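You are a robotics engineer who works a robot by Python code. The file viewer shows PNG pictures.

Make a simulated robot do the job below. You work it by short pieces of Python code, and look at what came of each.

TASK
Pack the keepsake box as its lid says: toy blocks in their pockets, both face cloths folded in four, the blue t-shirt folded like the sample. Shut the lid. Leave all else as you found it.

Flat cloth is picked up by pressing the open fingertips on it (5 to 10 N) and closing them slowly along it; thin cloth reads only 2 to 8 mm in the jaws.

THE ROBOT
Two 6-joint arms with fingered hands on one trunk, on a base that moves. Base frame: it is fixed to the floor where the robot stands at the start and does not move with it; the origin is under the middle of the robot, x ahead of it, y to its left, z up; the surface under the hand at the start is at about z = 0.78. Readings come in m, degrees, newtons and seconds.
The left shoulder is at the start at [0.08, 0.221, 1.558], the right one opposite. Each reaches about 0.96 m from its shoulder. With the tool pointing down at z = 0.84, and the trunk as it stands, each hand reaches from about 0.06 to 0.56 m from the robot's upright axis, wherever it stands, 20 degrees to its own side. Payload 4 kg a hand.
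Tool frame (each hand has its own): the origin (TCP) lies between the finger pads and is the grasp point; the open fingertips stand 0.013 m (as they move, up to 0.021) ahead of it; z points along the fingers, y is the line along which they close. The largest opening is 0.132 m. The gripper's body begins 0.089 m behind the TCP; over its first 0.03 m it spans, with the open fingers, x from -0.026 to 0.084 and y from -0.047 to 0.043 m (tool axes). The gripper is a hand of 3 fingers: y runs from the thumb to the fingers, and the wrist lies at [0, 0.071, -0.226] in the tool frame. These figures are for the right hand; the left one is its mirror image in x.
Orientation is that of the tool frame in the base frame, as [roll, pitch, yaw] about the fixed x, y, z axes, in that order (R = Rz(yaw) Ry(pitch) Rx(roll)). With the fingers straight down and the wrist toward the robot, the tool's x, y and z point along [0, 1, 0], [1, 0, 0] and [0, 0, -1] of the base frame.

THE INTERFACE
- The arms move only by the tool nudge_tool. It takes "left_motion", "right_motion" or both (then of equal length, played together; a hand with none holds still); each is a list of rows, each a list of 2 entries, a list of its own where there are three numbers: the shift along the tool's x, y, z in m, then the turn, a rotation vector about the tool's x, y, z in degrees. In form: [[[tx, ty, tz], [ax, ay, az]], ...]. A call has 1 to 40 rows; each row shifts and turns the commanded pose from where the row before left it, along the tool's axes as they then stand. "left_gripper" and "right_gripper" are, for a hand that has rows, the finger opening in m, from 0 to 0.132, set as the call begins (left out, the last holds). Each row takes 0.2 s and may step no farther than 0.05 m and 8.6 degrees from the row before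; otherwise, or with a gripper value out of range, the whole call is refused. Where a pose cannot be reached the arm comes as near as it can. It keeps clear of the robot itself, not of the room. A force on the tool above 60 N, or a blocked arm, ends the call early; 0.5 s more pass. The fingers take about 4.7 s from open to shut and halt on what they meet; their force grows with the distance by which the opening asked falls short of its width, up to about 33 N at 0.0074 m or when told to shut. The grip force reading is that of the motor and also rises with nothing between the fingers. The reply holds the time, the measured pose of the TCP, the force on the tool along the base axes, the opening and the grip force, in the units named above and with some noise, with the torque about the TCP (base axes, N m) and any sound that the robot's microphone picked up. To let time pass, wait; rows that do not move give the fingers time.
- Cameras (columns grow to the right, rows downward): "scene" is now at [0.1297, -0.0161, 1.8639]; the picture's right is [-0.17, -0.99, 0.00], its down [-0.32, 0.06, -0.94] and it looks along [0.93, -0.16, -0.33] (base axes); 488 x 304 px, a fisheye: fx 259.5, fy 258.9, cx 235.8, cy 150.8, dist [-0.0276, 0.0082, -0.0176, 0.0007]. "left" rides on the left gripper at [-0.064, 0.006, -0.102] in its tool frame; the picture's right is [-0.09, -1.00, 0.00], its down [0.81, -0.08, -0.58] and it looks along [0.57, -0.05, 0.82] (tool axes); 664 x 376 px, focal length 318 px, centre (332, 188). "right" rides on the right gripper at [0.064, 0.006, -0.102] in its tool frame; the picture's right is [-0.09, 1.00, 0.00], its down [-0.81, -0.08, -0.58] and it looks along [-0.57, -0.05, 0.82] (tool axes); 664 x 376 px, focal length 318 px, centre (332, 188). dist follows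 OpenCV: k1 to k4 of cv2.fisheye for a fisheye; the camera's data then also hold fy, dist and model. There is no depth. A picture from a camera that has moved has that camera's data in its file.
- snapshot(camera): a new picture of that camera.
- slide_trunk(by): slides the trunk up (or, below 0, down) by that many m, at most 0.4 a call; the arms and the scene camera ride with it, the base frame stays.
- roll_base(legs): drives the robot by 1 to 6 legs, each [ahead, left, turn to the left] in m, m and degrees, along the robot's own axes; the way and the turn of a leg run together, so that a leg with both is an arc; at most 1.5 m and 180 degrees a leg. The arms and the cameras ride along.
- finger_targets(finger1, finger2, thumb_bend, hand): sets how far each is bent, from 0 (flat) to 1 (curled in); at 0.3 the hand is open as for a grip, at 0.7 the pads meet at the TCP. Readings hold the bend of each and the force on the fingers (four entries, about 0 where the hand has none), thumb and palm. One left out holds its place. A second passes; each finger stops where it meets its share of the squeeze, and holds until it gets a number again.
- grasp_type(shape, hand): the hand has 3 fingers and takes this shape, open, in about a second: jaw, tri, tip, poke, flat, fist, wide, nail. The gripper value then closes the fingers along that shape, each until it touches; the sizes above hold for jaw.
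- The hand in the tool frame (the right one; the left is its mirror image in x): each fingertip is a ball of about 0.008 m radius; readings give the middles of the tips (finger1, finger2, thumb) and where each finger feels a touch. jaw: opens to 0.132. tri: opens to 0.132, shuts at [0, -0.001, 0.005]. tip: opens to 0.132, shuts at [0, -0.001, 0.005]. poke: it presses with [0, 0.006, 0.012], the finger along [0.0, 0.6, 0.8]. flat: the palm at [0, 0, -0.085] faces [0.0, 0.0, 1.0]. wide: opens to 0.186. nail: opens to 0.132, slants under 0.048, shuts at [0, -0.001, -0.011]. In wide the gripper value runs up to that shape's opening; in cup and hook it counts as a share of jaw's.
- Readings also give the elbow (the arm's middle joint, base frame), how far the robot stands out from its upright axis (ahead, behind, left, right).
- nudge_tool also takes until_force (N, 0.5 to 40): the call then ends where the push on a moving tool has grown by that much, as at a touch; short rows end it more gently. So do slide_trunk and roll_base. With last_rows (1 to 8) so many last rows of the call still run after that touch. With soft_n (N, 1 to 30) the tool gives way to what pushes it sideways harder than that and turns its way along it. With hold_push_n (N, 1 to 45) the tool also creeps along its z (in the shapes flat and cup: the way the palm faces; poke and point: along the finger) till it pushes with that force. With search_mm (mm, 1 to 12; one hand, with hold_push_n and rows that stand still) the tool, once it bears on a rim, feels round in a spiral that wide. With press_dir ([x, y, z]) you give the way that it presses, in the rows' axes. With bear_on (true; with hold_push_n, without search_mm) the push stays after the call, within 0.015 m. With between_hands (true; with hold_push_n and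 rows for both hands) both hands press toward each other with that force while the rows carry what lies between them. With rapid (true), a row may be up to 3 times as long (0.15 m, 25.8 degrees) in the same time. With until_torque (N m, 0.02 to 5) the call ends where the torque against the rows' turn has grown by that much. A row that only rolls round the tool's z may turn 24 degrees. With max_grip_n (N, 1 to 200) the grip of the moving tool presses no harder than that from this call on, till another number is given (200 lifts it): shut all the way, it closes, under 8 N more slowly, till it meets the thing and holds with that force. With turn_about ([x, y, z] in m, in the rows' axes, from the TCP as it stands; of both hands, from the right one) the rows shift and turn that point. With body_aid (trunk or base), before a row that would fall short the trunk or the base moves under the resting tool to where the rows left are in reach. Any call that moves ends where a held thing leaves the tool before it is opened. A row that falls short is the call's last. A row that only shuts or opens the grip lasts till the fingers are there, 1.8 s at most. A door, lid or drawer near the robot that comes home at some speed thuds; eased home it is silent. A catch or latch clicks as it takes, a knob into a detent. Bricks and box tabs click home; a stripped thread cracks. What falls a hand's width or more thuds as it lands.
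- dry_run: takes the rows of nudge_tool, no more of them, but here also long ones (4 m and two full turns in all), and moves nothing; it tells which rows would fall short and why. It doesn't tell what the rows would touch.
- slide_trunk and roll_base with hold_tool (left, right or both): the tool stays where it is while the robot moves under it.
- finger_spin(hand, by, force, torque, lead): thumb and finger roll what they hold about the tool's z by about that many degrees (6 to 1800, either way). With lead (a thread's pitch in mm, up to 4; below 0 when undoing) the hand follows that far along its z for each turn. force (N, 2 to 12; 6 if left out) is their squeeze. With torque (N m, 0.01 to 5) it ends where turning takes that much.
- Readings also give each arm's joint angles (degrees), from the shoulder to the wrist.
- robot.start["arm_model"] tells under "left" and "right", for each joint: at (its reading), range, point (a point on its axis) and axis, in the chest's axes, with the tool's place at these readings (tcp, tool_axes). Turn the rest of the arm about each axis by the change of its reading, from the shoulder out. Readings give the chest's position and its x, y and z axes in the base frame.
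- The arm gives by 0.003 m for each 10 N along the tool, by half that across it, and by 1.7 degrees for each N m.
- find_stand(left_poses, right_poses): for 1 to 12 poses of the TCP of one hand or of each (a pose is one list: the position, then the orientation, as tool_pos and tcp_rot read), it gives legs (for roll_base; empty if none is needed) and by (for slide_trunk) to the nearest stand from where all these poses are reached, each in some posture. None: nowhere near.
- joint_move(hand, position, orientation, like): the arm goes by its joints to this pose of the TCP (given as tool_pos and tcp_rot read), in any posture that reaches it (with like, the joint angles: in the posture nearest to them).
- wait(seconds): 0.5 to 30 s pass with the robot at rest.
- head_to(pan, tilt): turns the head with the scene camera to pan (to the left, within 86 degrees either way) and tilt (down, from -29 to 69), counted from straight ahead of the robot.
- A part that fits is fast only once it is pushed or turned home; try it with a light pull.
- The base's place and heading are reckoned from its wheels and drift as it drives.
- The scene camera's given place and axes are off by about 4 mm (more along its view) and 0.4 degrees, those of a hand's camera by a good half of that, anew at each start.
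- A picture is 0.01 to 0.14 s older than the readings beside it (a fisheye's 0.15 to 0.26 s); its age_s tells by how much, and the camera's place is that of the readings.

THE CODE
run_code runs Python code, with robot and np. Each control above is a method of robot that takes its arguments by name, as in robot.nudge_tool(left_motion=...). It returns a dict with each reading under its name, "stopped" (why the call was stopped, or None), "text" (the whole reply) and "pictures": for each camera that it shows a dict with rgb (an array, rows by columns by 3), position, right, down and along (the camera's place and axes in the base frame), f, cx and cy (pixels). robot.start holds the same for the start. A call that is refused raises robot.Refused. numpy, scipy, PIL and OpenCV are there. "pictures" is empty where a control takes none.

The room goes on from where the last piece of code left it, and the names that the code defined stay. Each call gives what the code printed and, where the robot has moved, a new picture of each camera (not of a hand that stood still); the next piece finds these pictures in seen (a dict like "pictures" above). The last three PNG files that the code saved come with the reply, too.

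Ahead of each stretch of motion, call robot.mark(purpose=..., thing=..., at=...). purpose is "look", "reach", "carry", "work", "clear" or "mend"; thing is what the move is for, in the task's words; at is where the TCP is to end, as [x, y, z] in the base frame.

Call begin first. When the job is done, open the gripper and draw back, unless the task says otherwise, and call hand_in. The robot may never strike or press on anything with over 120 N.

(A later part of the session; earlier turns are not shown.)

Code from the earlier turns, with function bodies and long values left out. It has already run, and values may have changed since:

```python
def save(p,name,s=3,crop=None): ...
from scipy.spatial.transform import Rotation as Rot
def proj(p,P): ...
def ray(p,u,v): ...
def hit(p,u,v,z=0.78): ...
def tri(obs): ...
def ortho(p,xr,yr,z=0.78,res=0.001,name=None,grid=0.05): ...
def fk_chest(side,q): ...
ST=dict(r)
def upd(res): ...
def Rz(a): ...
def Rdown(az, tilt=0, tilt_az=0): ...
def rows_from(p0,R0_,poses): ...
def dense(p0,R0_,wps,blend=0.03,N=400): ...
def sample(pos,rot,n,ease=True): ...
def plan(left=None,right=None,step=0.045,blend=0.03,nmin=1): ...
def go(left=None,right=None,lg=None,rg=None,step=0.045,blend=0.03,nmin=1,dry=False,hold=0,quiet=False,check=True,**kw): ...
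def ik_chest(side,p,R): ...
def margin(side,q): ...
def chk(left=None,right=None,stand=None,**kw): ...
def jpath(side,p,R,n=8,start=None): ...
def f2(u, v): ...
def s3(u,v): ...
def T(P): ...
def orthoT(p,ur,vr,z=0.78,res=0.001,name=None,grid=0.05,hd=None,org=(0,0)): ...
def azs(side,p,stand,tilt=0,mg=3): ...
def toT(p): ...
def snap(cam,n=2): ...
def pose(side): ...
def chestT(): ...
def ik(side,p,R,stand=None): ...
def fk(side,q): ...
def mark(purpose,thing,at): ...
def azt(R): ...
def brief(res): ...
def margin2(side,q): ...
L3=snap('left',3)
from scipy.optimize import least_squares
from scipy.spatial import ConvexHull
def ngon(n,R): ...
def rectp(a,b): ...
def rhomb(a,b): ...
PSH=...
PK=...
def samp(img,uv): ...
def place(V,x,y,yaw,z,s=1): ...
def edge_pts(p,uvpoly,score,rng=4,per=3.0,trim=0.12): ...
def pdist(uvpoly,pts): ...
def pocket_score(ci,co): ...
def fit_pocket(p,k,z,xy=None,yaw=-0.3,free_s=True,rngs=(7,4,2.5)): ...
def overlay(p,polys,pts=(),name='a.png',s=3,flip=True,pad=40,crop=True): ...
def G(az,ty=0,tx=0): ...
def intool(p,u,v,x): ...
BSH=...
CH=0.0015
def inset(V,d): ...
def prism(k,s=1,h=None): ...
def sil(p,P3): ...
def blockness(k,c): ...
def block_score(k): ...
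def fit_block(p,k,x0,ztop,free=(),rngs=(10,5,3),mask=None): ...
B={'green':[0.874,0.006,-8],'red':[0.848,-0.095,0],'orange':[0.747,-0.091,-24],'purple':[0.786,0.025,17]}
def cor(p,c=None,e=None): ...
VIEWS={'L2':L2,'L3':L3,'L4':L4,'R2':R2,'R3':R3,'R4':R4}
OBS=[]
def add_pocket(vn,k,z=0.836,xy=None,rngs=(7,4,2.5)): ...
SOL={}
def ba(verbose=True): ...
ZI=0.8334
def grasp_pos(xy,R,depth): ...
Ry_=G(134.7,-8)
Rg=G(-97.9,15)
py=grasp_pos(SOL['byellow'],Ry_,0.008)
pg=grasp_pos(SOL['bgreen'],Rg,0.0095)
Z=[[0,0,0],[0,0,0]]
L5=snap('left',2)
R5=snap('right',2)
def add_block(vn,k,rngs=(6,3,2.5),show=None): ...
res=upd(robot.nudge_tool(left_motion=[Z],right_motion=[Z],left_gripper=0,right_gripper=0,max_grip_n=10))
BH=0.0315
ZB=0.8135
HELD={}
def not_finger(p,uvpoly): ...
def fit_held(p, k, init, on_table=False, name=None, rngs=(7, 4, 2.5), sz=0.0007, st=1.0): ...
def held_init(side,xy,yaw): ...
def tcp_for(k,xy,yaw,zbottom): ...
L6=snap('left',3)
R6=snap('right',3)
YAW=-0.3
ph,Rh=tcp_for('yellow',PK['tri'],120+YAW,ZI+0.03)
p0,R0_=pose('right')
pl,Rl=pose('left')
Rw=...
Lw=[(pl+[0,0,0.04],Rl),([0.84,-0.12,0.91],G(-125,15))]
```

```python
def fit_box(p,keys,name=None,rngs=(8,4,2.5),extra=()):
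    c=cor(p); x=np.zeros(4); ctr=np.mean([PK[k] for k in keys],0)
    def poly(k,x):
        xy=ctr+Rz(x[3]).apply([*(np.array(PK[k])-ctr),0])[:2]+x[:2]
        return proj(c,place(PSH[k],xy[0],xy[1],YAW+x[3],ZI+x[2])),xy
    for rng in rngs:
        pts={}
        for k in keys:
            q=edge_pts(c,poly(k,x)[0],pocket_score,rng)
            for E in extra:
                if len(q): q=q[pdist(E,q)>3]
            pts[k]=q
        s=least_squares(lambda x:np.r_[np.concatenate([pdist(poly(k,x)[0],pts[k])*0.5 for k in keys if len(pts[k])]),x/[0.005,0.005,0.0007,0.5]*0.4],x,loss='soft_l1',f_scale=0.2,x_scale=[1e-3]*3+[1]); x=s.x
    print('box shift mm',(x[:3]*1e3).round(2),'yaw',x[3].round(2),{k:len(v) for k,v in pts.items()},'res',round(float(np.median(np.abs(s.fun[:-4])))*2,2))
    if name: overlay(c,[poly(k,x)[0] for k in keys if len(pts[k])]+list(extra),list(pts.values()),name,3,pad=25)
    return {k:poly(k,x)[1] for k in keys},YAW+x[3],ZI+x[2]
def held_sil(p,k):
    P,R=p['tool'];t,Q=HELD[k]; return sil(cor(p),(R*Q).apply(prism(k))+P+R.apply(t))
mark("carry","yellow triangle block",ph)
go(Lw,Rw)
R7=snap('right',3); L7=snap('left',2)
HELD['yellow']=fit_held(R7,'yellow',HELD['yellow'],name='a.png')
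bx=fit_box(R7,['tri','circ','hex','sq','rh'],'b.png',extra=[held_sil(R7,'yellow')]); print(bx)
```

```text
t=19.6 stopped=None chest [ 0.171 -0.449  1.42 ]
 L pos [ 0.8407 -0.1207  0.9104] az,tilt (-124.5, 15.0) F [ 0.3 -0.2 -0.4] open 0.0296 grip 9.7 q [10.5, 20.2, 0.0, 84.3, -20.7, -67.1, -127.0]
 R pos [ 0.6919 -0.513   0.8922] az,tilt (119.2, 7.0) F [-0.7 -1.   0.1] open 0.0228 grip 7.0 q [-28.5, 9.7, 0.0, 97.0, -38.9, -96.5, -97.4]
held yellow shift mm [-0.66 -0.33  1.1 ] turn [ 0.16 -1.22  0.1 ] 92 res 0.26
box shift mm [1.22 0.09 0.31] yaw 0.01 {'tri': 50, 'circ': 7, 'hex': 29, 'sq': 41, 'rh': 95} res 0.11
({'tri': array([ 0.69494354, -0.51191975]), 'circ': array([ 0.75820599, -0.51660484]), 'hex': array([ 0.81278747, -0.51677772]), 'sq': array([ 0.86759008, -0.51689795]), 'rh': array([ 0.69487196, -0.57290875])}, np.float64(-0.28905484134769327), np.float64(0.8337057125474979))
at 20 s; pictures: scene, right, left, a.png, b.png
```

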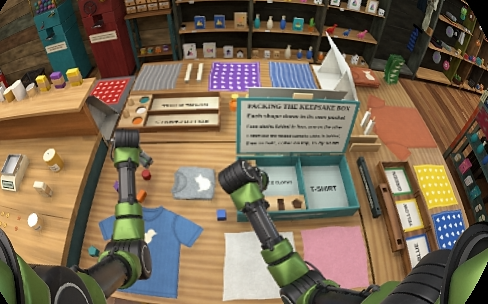

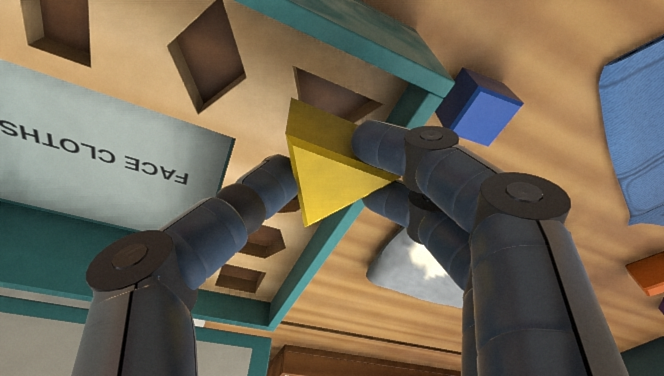

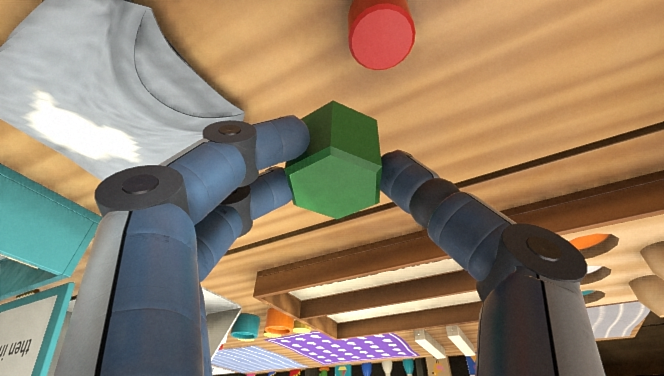

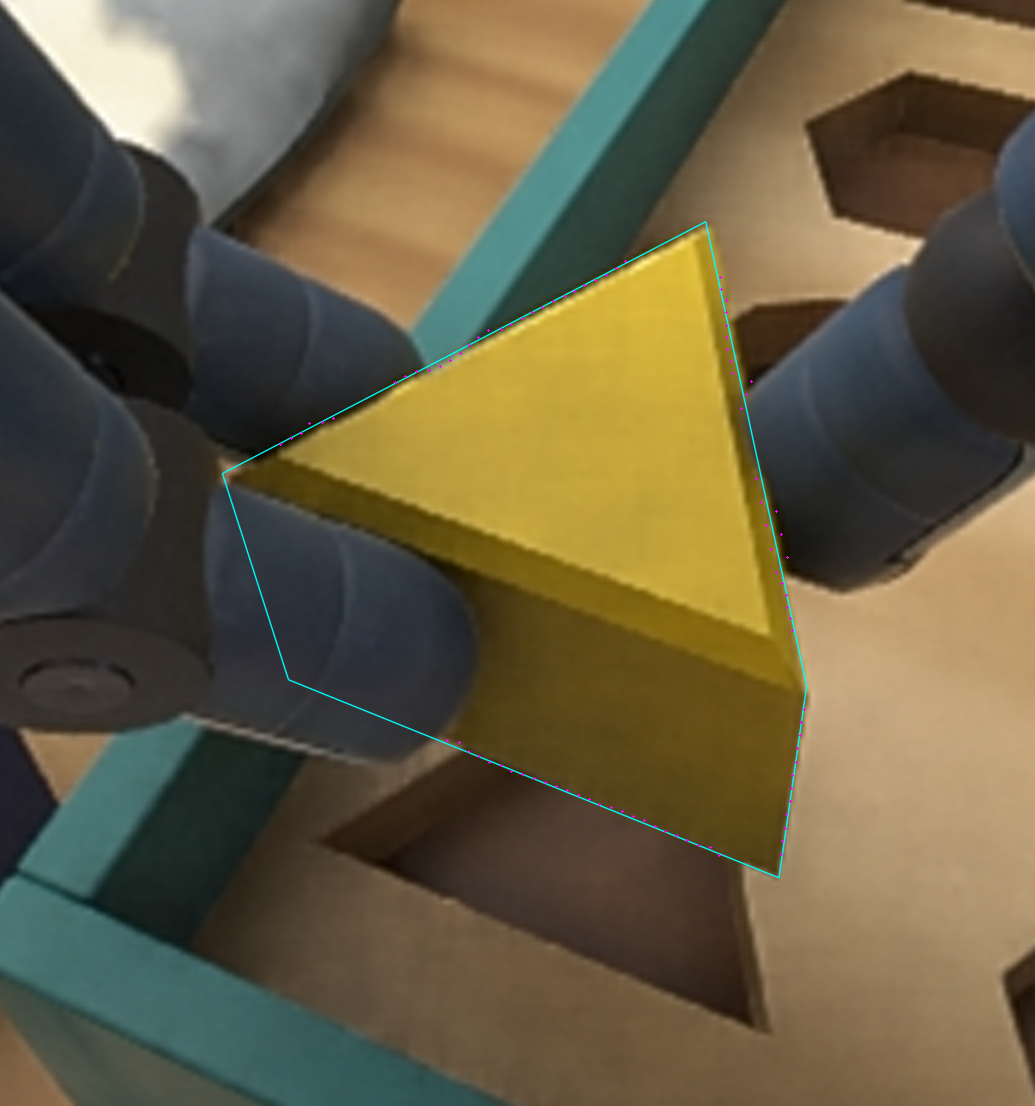

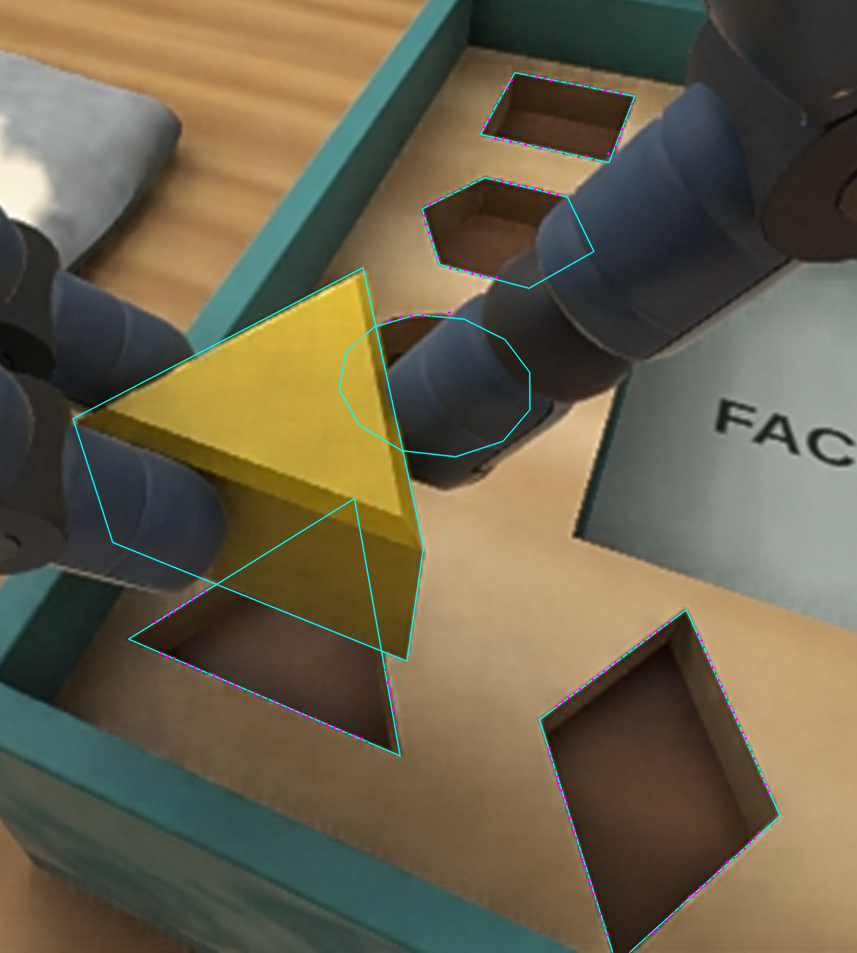

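```python
def isblock(k,c):
    b=blockness(k,c); return b>{'yellow':0.6,'green':0.12,'teal':0.15,'blue':0.5,'purple':0.25,'red':0.35,'orange':0.9}[k]
def inner_score(k):
    def sc(ci,co):
        g=np.linalg.norm(ci-co,axis=1); return np.where(isblock(k,ci)&isblock(k,co),g-6,-1)*np.hanning(len(g)+2)[1:-1]**0.5
    return sc
def topface(k,ch): return np.c_[inset(BSH[k],ch),np.zeros(len(BSH[k]))]
def near_edges(k,ch,R,t,cam):
    V=BSH[k]; out=[]
    for i in range(len(V)):
        a,b=V[i],V[(i+1)%len(V)]; n=np.array([(b-a)[1],-(b-a)[0],0]); n/=np.linalg.norm(n)
        m=R.apply([*(a+b)/2,-ch])+t; d=cam-m
        if R.apply(n)@d/np.linalg.norm(d)>0.15: out.append(i)
    return out
def seg_pts(p,a,b,score,rng=2.5):
    d=b-a; n=np.array([d[1],-d[0]]); tri_=np.array([a,b,(a+b)/2-n*0.5])
    q=edge_pts(p,tri_,score,rng); 
    if not len(q): return q
    return q[np.abs((q-a)@n/np.linalg.norm(n))<rng+0.1]
def fit_held(p,k,init,name=None,sz=0.0007,st=1.0,free_ch=False,coarse=(7,4),verbose=True):
    global CH
    c=cor(p); P,R=p['tool']; p0=P+R.apply(init[0]); R0_=R*init[1]
    RR=lambda x:Rot.from_rotvec(np.radians(x[3:6]))*R0_
    W=lambda x,M:RR(x).apply(M)+p0+x[:3]
    def pr(x):
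        V=BSH[k]*(1+x[8]);ch=CH+x[6];h=BH+x[7];Vi=inset(V,ch)
        return np.vstack([np.c_[U,np.full(len(U),z)] for U,z in((Vi,0),(V,-ch),(V,-h+ch),(Vi,-h))])
    n=len(BSH[k]); e=1e3 if free_ch else 1
    sg=np.array([0.005,0.005,sz,st,st,10 if k!='red' else 0.01,1e-6*e,1e-6*e,3e-5*e]); x=np.zeros(9)
    for it,rng in enumerate(list(coarse)+[2.5,2]):
        S=sil(c,W(x,pr(x))); pts=edge_pts(c,S,block_score(k),rng); pts=pts[not_finger(c,S)(pts)]
        inner=it>=len(coarse); tp=np.zeros((0,2)); segs=[]
        if inner:
            uv=proj(c,W(x,pr(x))); tp=edge_pts(c,uv[:n],inner_score(k),rng)
            if k!='red':
                for i in near_edges(k,CH,RR(x),p0+x[:3],c['position']):
                    q=seg_pts(c,uv[n+i],uv[n+(i+1)%n],inner_score(k),rng)
                    if len(q): segs.append((i,q))
        def F(x):
            M=W(x,pr(x)); uv=proj(c,M); r_=[(pdist(uv[ConvexHull(uv).vertices],pts)+0.1)*(0.3 if inner else 0.5)]
            if len(tp): r_.append(pdist(uv[:n],tp)*0.6)
            for i,q in segs:
                a,b=uv[n+i],uv[n+(i+1)%n]; nn=np.array([(b-a)[1],-(b-a)[0]]); r_.append((q-a)@nn/np.linalg.norm(nn)*0.6)
            return np.r_[np.concatenate(r_),x/sg*0.4]
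        s=least_squares(F,x,loss='soft_l1',f_scale=0.15,x_scale=[1e-3]*3+[1]*3+[1e-3,1e-3,0.02]); x=s.x
    uv=proj(c,W(x,pr(x)))
    if name: overlay(c,[sil(c,W(x,pr(x))),uv[:n]],[pts,tp]+[q for i,q in segs],name,5,pad=45)
    if verbose: print('held',k,'shift mm',(x[:3]*1e3).round(2),'turn',x[3:6].round(2),'ch,h,s',(x[6:]*[1e3,1e3,100]).round(2),len(pts),len(tp),'res',round(float(np.median(np.abs(s.fun[:-9])))*2,2))
    return R.inv().apply(p0+x[:3]-P), R.inv()*RR(x)
def init_from(p,xy,yaw):
    P,R=p['tool']; return R.inv().apply(np.array([xy[0],xy[1],ZB])-P), R.inv()*Rz(yaw)
CH=0.002
fit_held(R5,'yellow',init_from(R5,SOL['byellow'],SOL['byellow'][2]),'a.png',sz=1e-4,st=0.1,free_ch=True)
fit_held(L5,'green',init_from(L5,SOL['bgreen'],SOL['bgreen'][2]),'b.png',sz=1e-4,st=0.1,free_ch=True)
fit_held(L5,'red',init_from(L5,SOL['bred'],0),sz=1e-4,st=0.1,free_ch=True)
fit_held(R7,'yellow',init_from(R5,SOL['byellow'],SOL['byellow'][2]),'c.png');
```

```text
held yellow shift mm [ 0.04 -0.28  0.  ] turn [0.02 0.04 0.26] ch,h,s [-0.04  0.9  -1.09] 122 89 res 0.15
held green shift mm [-0.3   0.14 -0.  ] turn [ 0.02  0.81 -0.19] ch,h,s [-0.02 -0.35  0.21] 114 78 res 0.14
held red shift mm [-0.31  0.38 -0.  ] turn [-0.01 -0.01 -0.  ] ch,h,s [-0.34 -0.2   0.21] 97 15 res 0.08
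held yellow shift mm [-0.52 -0.35  2.29] turn [ 0.87 -3.28  0.16] ch,h,s [-0.  0.  0.] 90 87 res 0.16
at 20 s; pictures: a.png, b.png, c.png
```

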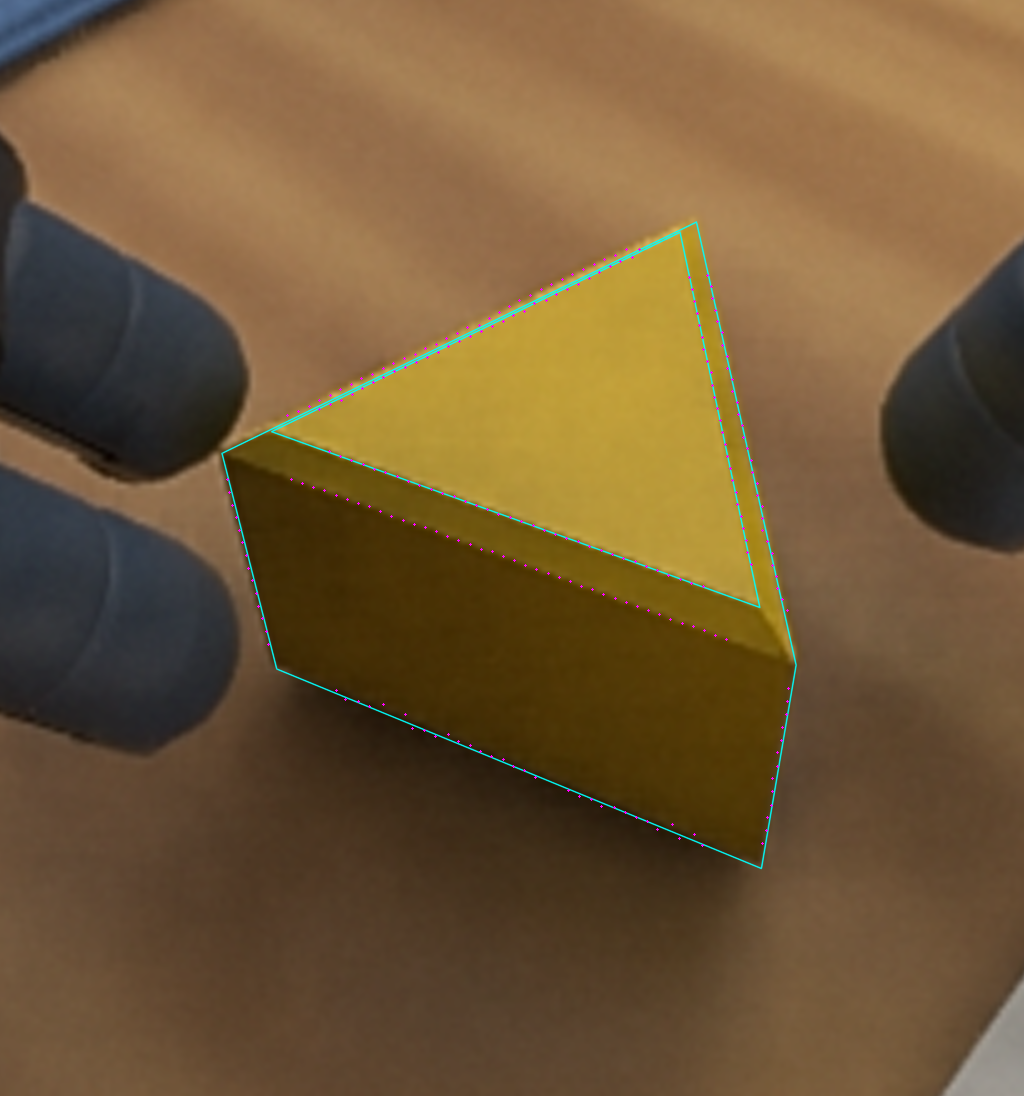

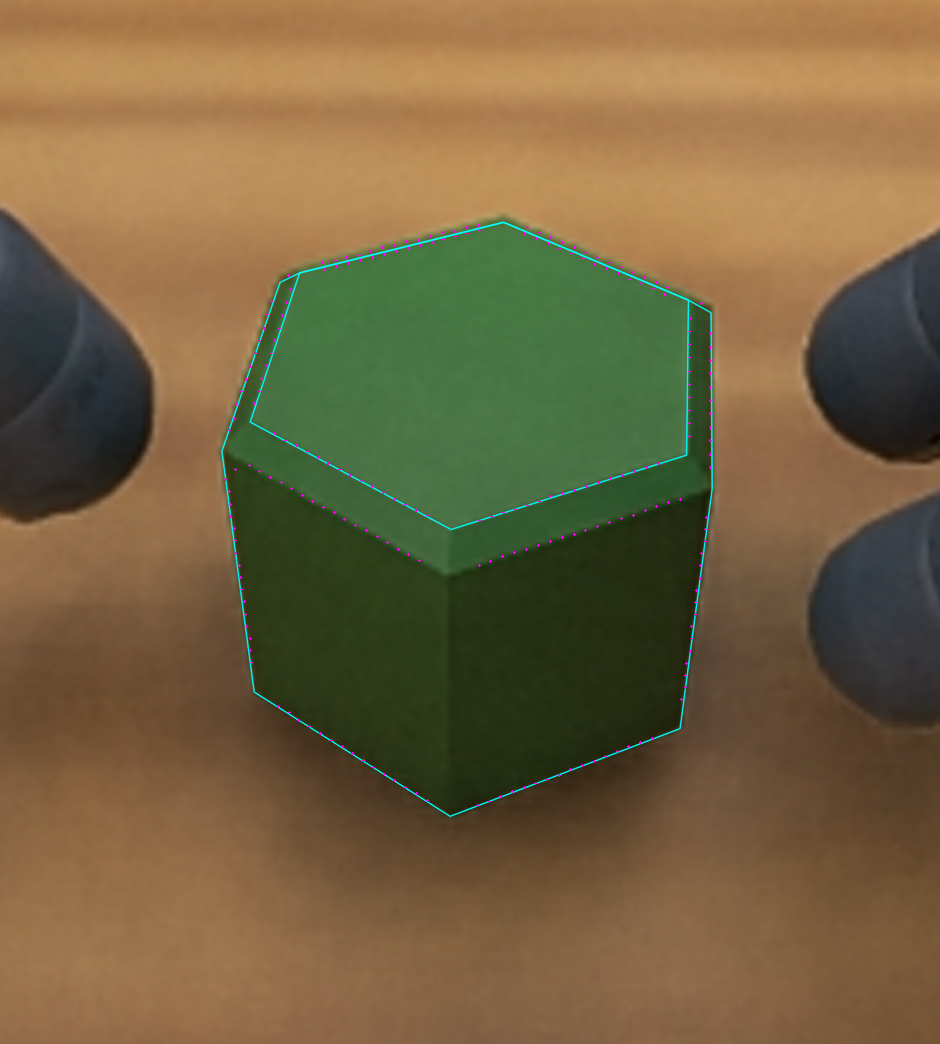

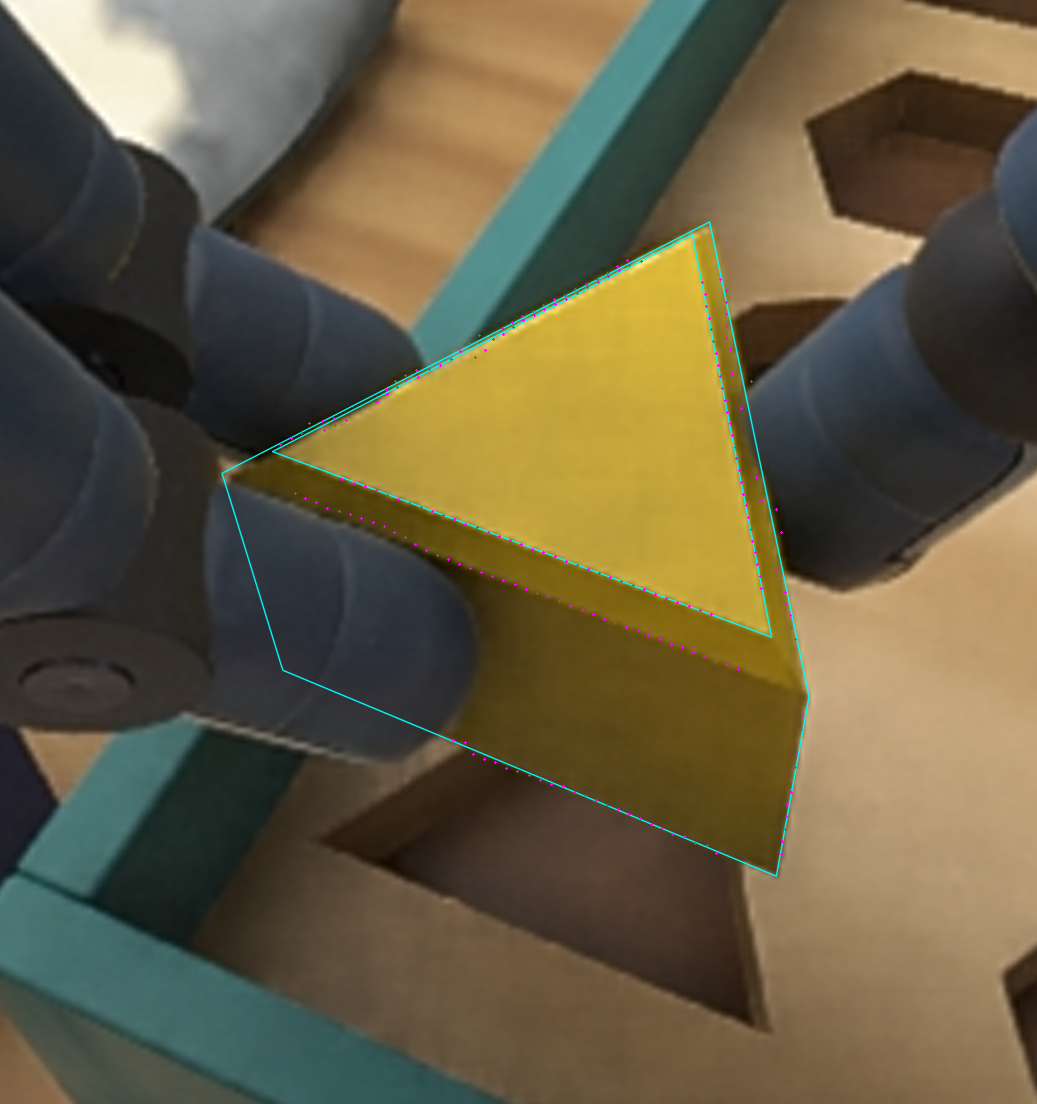

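```python
HELD['yellow']=fit_held(R7,'yellow',init_from(R5,SOL['byellow'],SOL['byellow'][2]),sz=0.0005)
def insert(side,k,xy,yaw,zi,depth=0.003,force=3.5):
    p1,R1_=tcp_for(k,xy,yaw,zi+0.007); p2,_=tcp_for(k,xy,yaw,zi-depth)
    mark("carry",k+" block into its pocket",p2)
    kw={side:[(p1+[0,0,0.006],R1_),(p1,R1_)]}
    go(**kw,step=0.012,blend=0.003,quiet=True)
    res=go(**{side:[(p2,R1_)]},step=0.004,until_force=force,check=False)
    P,R=pose(side); t,Q=HELD[k]; print('target',p2.round(4),'block bottom centre',(P+R.apply(t)+(R*Q).apply([0,0,-BH])).round(4),'pocket',np.round(xy,4),round(zi,4))
    return res
res=insert('right','yellow',bx[0]['tri'],120+bx[1],bx[2])
R8=snap('right',2); save(R8['rgb'][::-1,::-1],'a.png',4,(180,130,460,340))
print(ST['right_bend'],ST['right_finger forces'])
```

```text
held yellow shift mm [-0.51 -0.35  2.28] turn [ 0.89 -3.28  0.18] ch,h,s [-0.  0.  0.] 89 87 res 0.17
t=22.3 stopped=stopped in row 3 (right hand): the force on the tool changed by as much as was asked; the commanded pose now lies on the row's line, as far along as the tool got chest [ 0.171 -0.449  1.42 ]
 L pos [ 0.8408 -0.1206  0.9102] az,tilt (-124.5, 15.0) F [ 0.6 -0.4  0.2] open 0.0293 grip 10.1 q [10.5, 20.2, 0.0, 84.3, -20.6, -67.1, -126.9]
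 R pos [ 0.6946 -0.5119  0.8597] az,tilt (119.9, 5.0) F [ 0.1 -1.9  1.1] open 0.0232 grip 8.8 q [-28.5, 10.6, 0.0, 90.5, -38.9, -93.3, -95.6]
target [ 0.6945 -0.5115  0.8571] block bottom centre [ 0.695  -0.5123  0.8334] pocket [ 0.6949 -0.5119] 0.8337
[0.65, 0.64, 0.62] [5.5, 7.1, 0.1, 0.0, 7.9, 0.0]
at 22 s; pictures: scene, right, a.png
```

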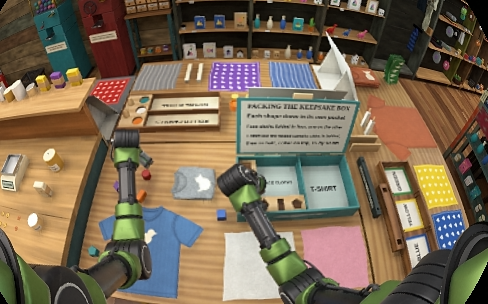

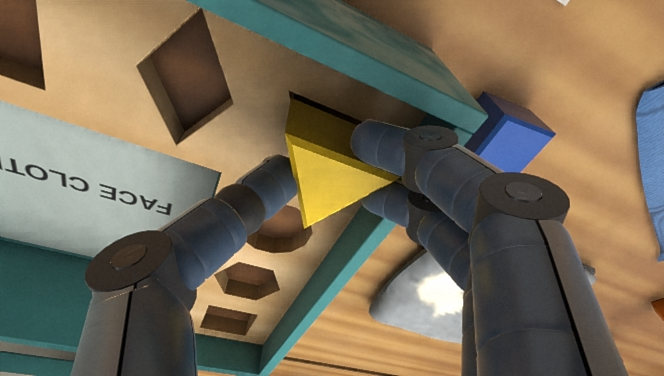

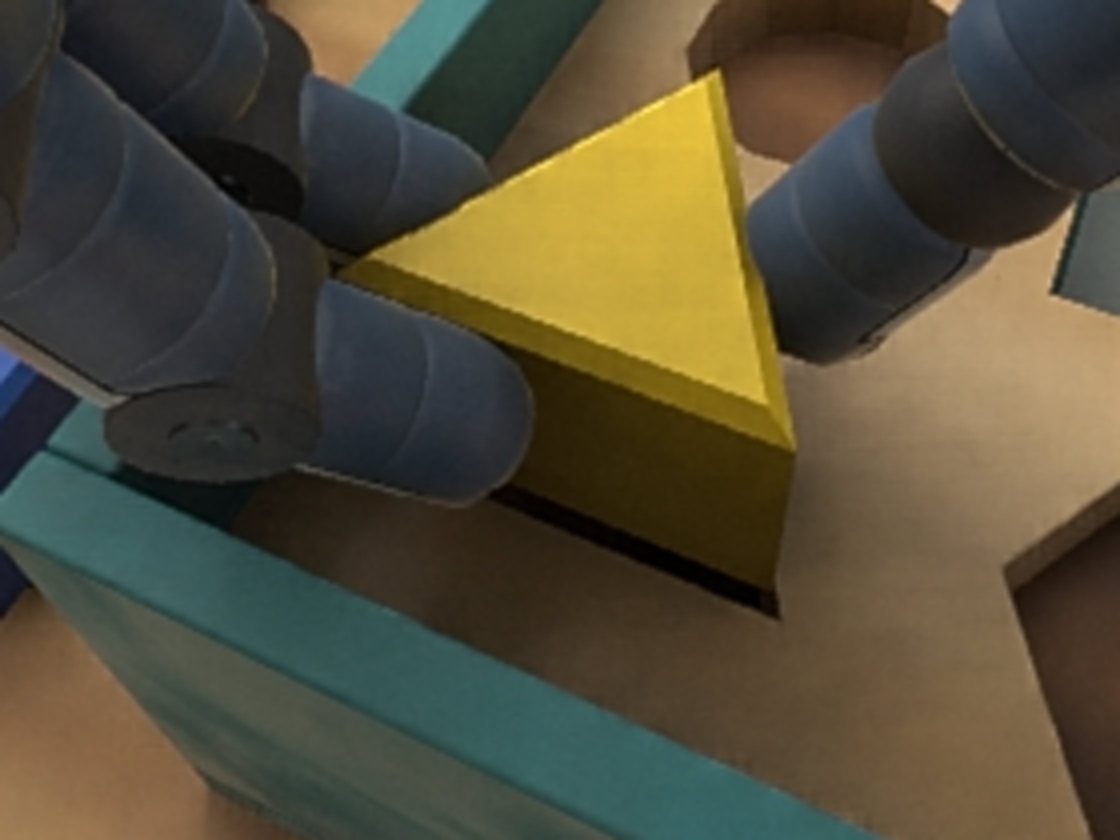

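```python
HELD['yellow']=fit_held(R8,'yellow',HELD['yellow'],sz=0.0003,coarse=(3,))
bx=fit_box(R8,['circ','hex','sq','rh','rect'],extra=[held_sil(R8,'yellow')])
def off(side,k,pk_,bx):
    P,R=pose(side); t,Q=HELD[k]; b=P+R.apply(t)+(R*Q).apply([0,0,-BH])
    d=b-[*bx[0][pk_],bx[2]]; print('offset mm',(d*1e3).round(2),'block rot',(R*Q).as_euler('xyz',degrees=True).round(1)); return d
bx[0]['tri']=bx[0]['rh']+np.array(PK['tri'])-PK['rh']
d=off('right','yellow','tri',bx)
if np.hypot(*d[:2])<0.0016:
    mark("clear","yellow triangle block",pose('right')[0])
    res=upd(robot.finger_targets(thumb_bend=0.56,hand='right')); brief(res)
    R9=snap('right',2); save(R9['rgb'][::-1,::-1],'a.png',4,(180,130,460,340))
```

```text
held yellow shift mm [-0.28 -0.36  0.36] turn [ 0.67 -0.71 -0.12] ch,h,s [-0.  0.  0.] 96 92 res 0.15
box shift mm [1.26 0.15 0.17] yaw -0.07 {'circ': 28, 'hex': 51, 'sq': 47, 'rh': 114, 'rect': 44} res 0.16
offset mm [ 0.16 -0.57  0.15] block rot [ -0.9  -0.3 119.8]
t=23.3 stopped=None chest [ 0.171 -0.449  1.42 ]
 L pos [ 0.8406 -0.1206  0.9101] az,tilt (-124.5, 15.0) F [ 0.6 -0.2  0.1] open 0.0293 grip 9.9 q [10.5, 20.2, 0.0, 84.3, -20.6, -67.1, -126.9]
 R pos [ 0.6944 -0.5115  0.8597] az,tilt (119.9, 5.0) F [-0.2 -1.4  0.5] open 0.0325 grip 0.2 q [-28.6, 10.7, 0.0, 90.4, -38.9, -93.3, -95.5]
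at 23 s; pictures: scene, right, a.png
```

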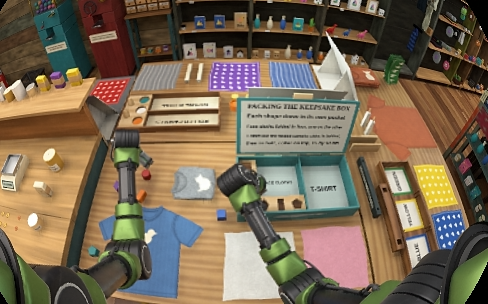

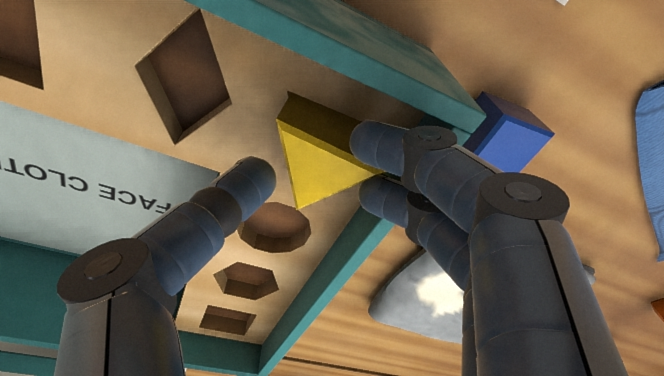

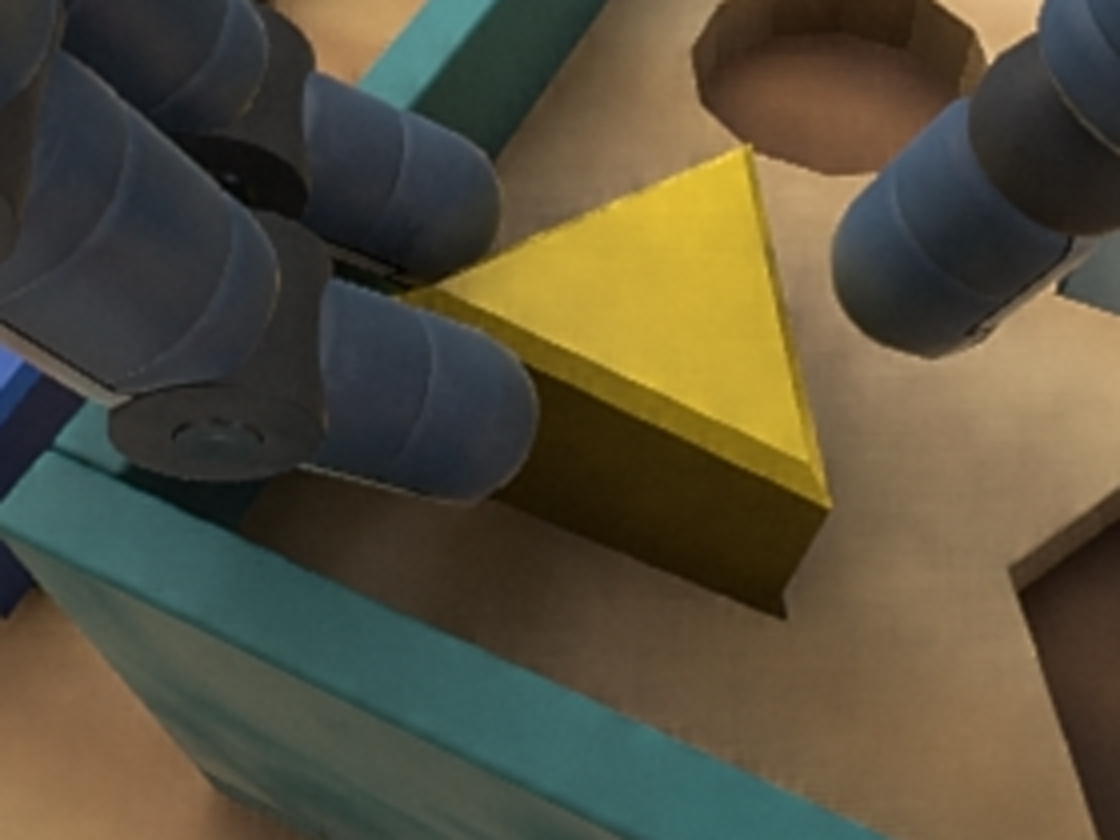

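```python
def seat(p,k,pk_,yaw,name=None,z=None,init=None,coarse=(14,8,4)):
    P,R=p['tool']
    top=np.array([*PK[pk_],0.853 if z is None else z]) if init is None else init[0]; Q=Rz(yaw) if init is None else init[1]
    t,Q=fit_held(p,k,(R.inv().apply(top-P),R.inv()*Q),name,sz=0.01,st=10,coarse=coarse,verbose=False)
    top=P+R.apply(t); Q=R*Q; up=Q.apply([0,0,1])
    print(k,'top',top.round(4),'from pocket mm',((top[:2]-PK[pk_])*1e3).round(1),'lean deg (u,v)',np.degrees(up[:2]).round(1),'yaw',Q.as_euler('xyz',degrees=True)[2].round(1))
    return top,Q
o=seat(R9,'yellow','tri',120,'a.png',init=(np.array([0.696,-0.516,0.857]),Rot.from_euler('x',8,degrees=True)*Rz(120)))
```

```text
yellow top [ 0.7003 -0.5143  0.8533] from pocket mm [ 6.6 -2.3] lean deg (u,v) [6.7 1.3] yaw 118.8
at 23 s; pictures: a.png
```

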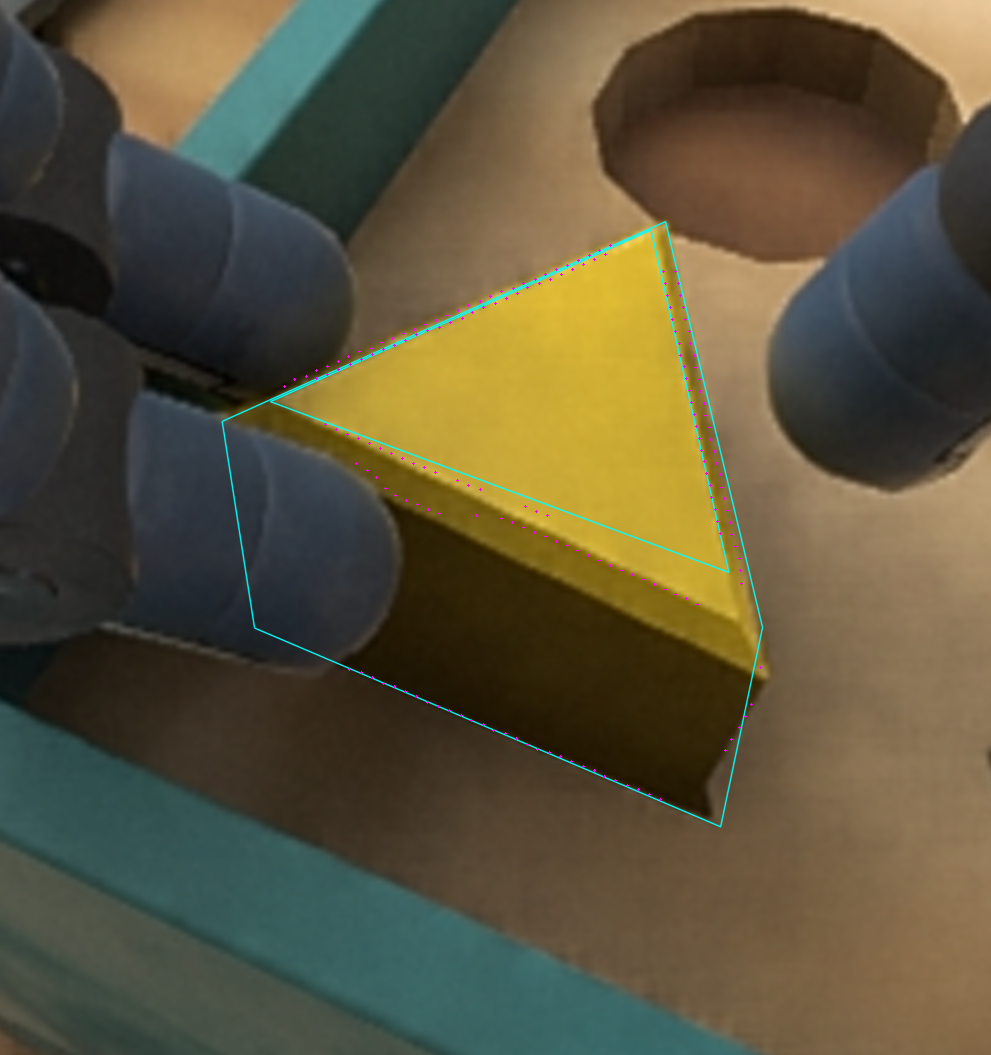

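```python
def fc(u,v,s,x0,y0): return np.array([663-((u+.5)/s-.5+x0),375-((v+.5)/s-.5+y0)])
c=cor(R9); M=prism('yellow')
ob={0:(435,289),2:(745,148),1:(806,462),3:(402,297),5:(750,146),4:(831,508)}
def F(x):
    W=(Rot.from_rotvec(np.radians(x[3:]))*Rz(120)).apply(M)+x[:3]; uv=proj(c,W)
    a,b=uv[4],uv[7]; n=np.array([(b-a)[1],-(b-a)[0]]); n/=np.linalg.norm(n)
    return np.r_[np.concatenate([uv[i]-fc(*q,4,180,130) for i,q in ob.items()]),(fc(783,592,4,180,130)-a)@n*2]
s=least_squares(F,[0.696,-0.516,0.857,8,0,0]); print(s.x.round(4),s.fun.round(1))
W=(Rot.from_rotvec(np.radians(s.x[3:]))*Rz(120)).apply(M)+s.x[:3]; print(W.round(4))
print(ST['right_finger forces'],ST['right_fingertips'])
```

```text
[ 0.6989 -0.5158  0.8534  7.9194  3.8208 -0.4325] [-1.   0.3  0.2 -1.1 -0.4  0.1  1.4 -0.6 -0.7  0.8  0.2  0.3  0.2]
[[ 0.6882 -0.4969  0.8568]
 [ 0.6877 -0.5347  0.8515]
 [ 0.7209 -0.5159  0.852 ]
 [ 0.6861 -0.4931  0.8554]
 [ 0.6855 -0.5378  0.8492]
 [ 0.7248 -0.5156  0.8497]
 [ 0.6843 -0.4894  0.8282]
 [ 0.6837 -0.534   0.8221]
 [ 0.723  -0.5118  0.8225]
 [ 0.6861 -0.4925  0.8257]
 [ 0.6856 -0.5303  0.8204]
 [ 0.7188 -0.5115  0.8208]]
[0.1, 0.8, 0.0, 0.0, 0.1, 0.0] [[0.0113, 0.0165, 0.0052], [-0.0113, 0.0174, 0.004], [-0.0005, -0.0301, 0.0031]]
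at 23 s; pictures: none, as the robot has not moved
```

```python
P,R=pose('right')
mark("clear","yellow triangle block",P+[0,0,0.018])
go(right=[(P+[0,0,0.018],R)],step=0.008,check=False)
R10=snap('right',2); save(R10['rgb'][::-1,::-1],'a.png',4,(180,130,460,340))
c=cor(R10); overlay(c,[proj(c,Rz(120).apply(prism('yellow'))[:3]+[0.6949,-0.5119,0.8523])],[],'b.png',5,pad=50)
```

```text
t=24.3 stopped=None chest [ 0.171 -0.449  1.42 ]
 L pos [ 0.8406 -0.1206  0.9101] az,tilt (-124.5, 15.0) F [ 0.5 -0.2  0.2] open 0.0293 grip 9.8 q [10.5, 20.2, 0.0, 84.3, -20.6, -67.1, -126.9]
 R pos [ 0.6943 -0.5113  0.8775] az,tilt (119.9, 5.0) F [-0.2 -0.9 -0.6] open 0.0344 grip 0.1 q [-28.6, 10.9, 0.0, 93.1, -39.1, -95.6, -97.3]
at 24 s; pictures: scene, right, a.png, b.png
```

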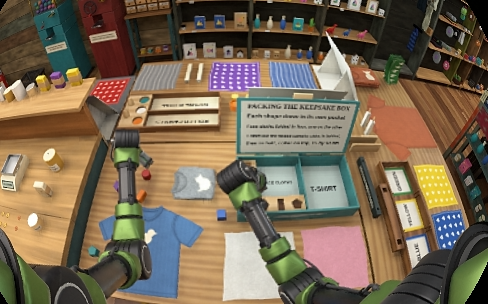

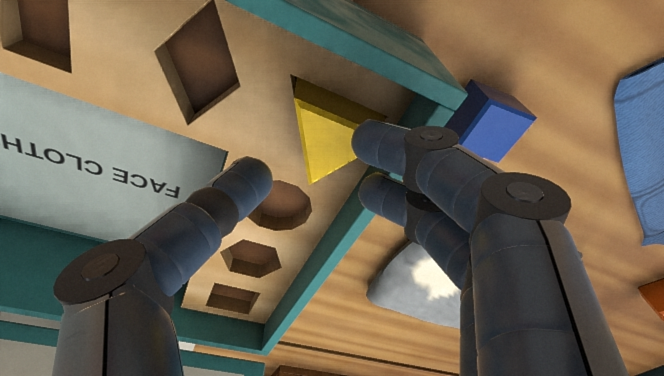

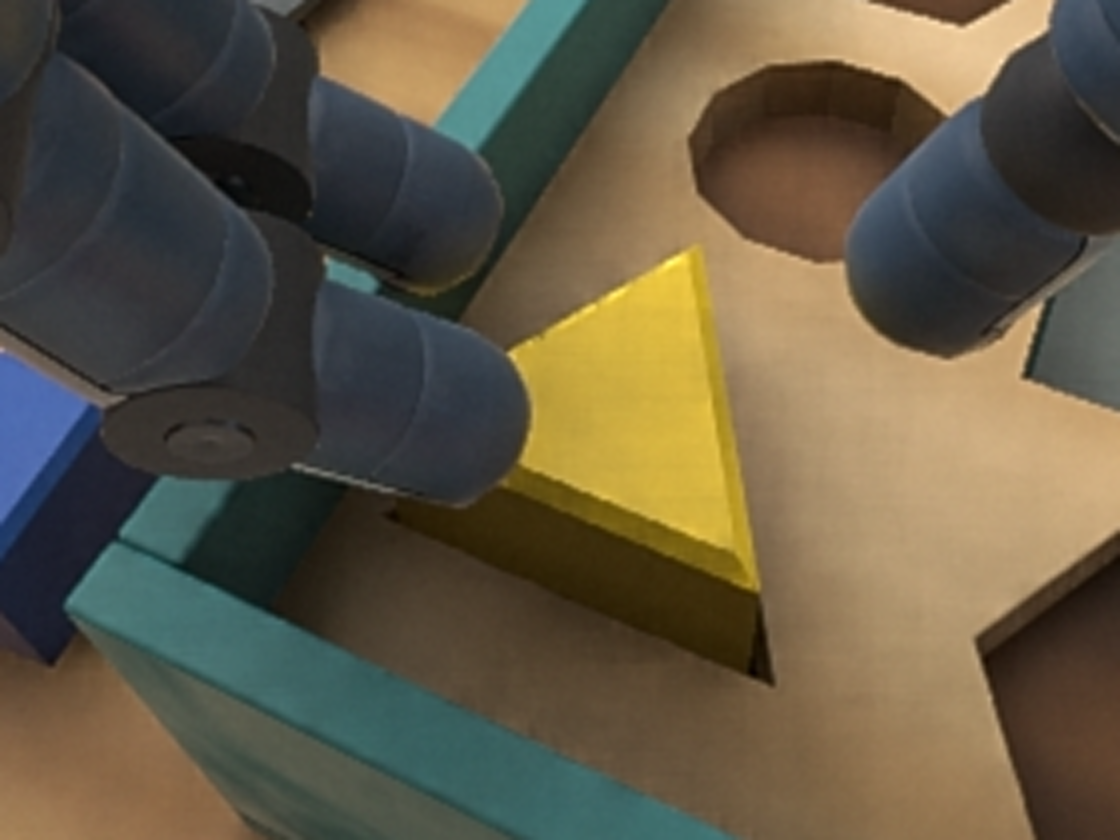

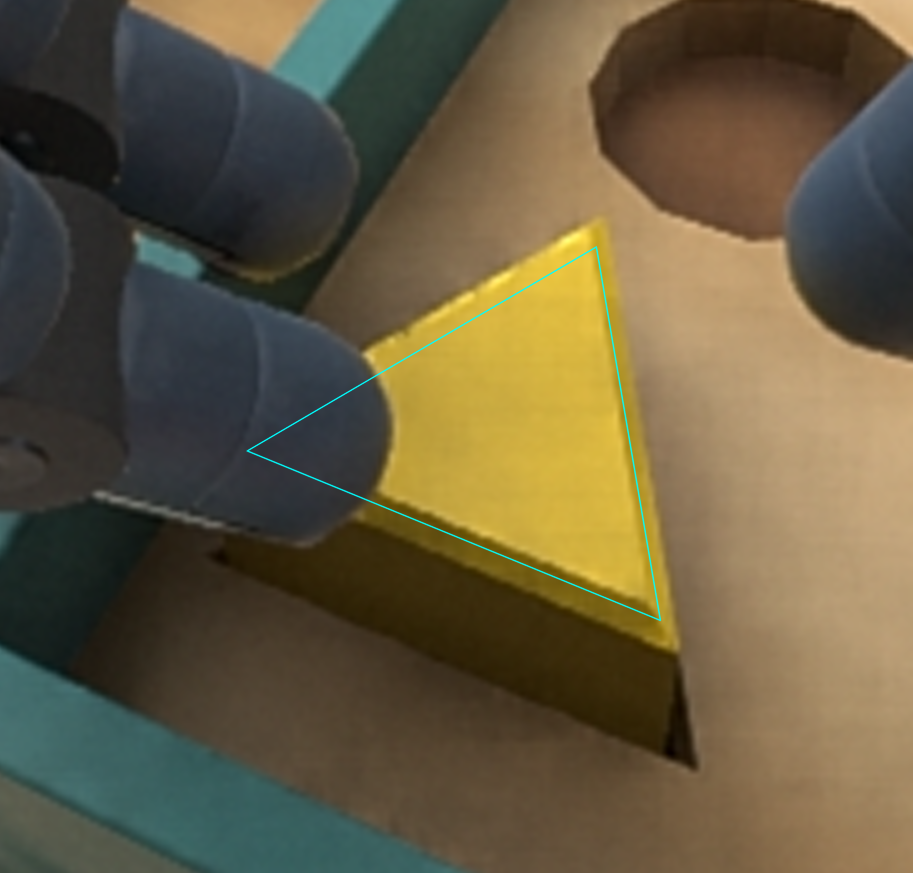

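```python
for p in (R7,R10,L3):
    t,Q=fit_held(p,'blue',init_from(p,SOL['bblue'],SOL['bblue'][2]),'a.png' if p is R7 else None,sz=1e-4,st=0.1,free_ch=(p is R7))
    P,R=p['tool']; print((P+R.apply(t)).round(4),(R*Q).as_euler('xyz',degrees=True).round(1))
```

```text
held blue shift mm [ 1.34 -1.11 -0.  ] turn [-0.01  0.02 -0.49] ch,h,s [-0.17  0.27 -2.36] 63 58 res 0.37
[ 0.6727 -0.4171  0.8135] [-0.  0.  4.]
held blue shift mm [ 1.49 -0.61 -0.04] turn [-0.04  0.02 -0.32] ch,h,s [-0.  0. -0.] 55 58 res 0.26
[ 0.6728 -0.4166  0.8135] [-0.   0.   4.2]
held blue shift mm [-0.36 -0.15 -0.  ] turn [ 0.01  0.01 -0.25] ch,h,s [ 0.  0. -0.] 38 36 res 0.15
[ 0.671  -0.4161  0.8135] [0.  0.  4.2]
at 24 s; pictures: a.png
```

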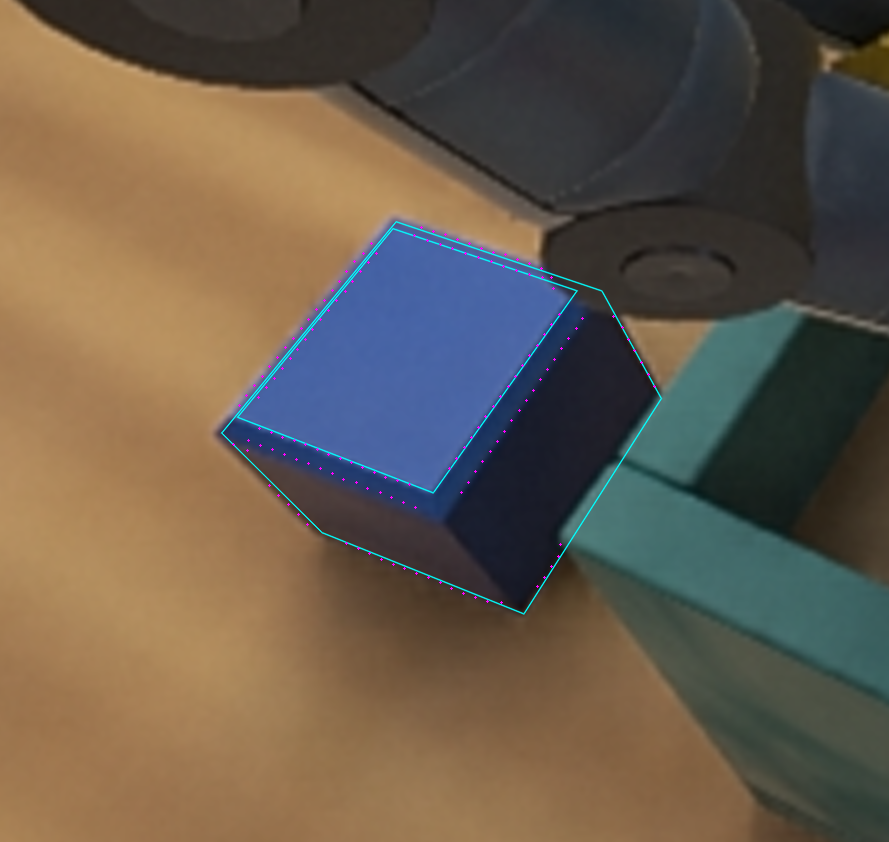

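```python
BSH['blue']=rectp(0.0324,0.0324)
def grip(side,n=10):
    res=upd(robot.nudge_tool(**{side+'_motion':[Z],side+'_gripper':0},max_grip_n=n)); brief(res)
    print(ST[side+'_finger forces'],ST[side+'_fingertips'],ST.get(side+'_touch')); return res
bxy=(0.6722,-0.4165); Rb=G(184.2,-15); pb=grasp_pos(bxy,Rb,0.0095)
P,R=pose('right')
Rw=[(P+[-0.004,0.02,0.012],G(135,-8)),(pb+[0,0,0.07],G(178,-15)),(pb+[0,0,0.03],Rb),(pb,Rb)]
chk(right=Rw,blend=0.015)
mark("reach","blue square block",pb)
go(right=Rw,blend=0.015,rg=0.05)
R11=snap('right',2)
t0=fit_held(R11,'blue',init_from(R11,bxy,4.2),'a.png',sz=1e-4,st=0.1,free_ch=True)
```

```text
right margins [22, 26, 31, 36, 41, 42, 35, 27, 22, 22] end [ -28.    5.    0.   88.   -5.  -50. -149.]
t=27.6 stopped=None chest [ 0.171 -0.449  1.42 ]
 L pos [ 0.8406 -0.1206  0.9101] az,tilt (-124.5, 15.0) F [ 0.5 -0.1  0. ] open 0.0293 grip 10.0 q [10.5, 20.2, 0.0, 84.2, -20.7, -67.1, -126.9]
 R pos [ 0.672  -0.4174  0.8095] az,tilt (-175.9, 14.8) F [ 0.6 -0.1  0.9] open 0.0486 grip 0.1 q [-29.0, 4.1, 0.0, 89.0, -6.0, -51.1, -148.7]
held blue shift mm [ 1.44 -0.82  0.  ] turn [-1.85 -0.01 -0.45] ch,h,s [-0.22  0.    0.79] 61 84 res 0.18
at 28 s; pictures: scene, right, a.png
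```

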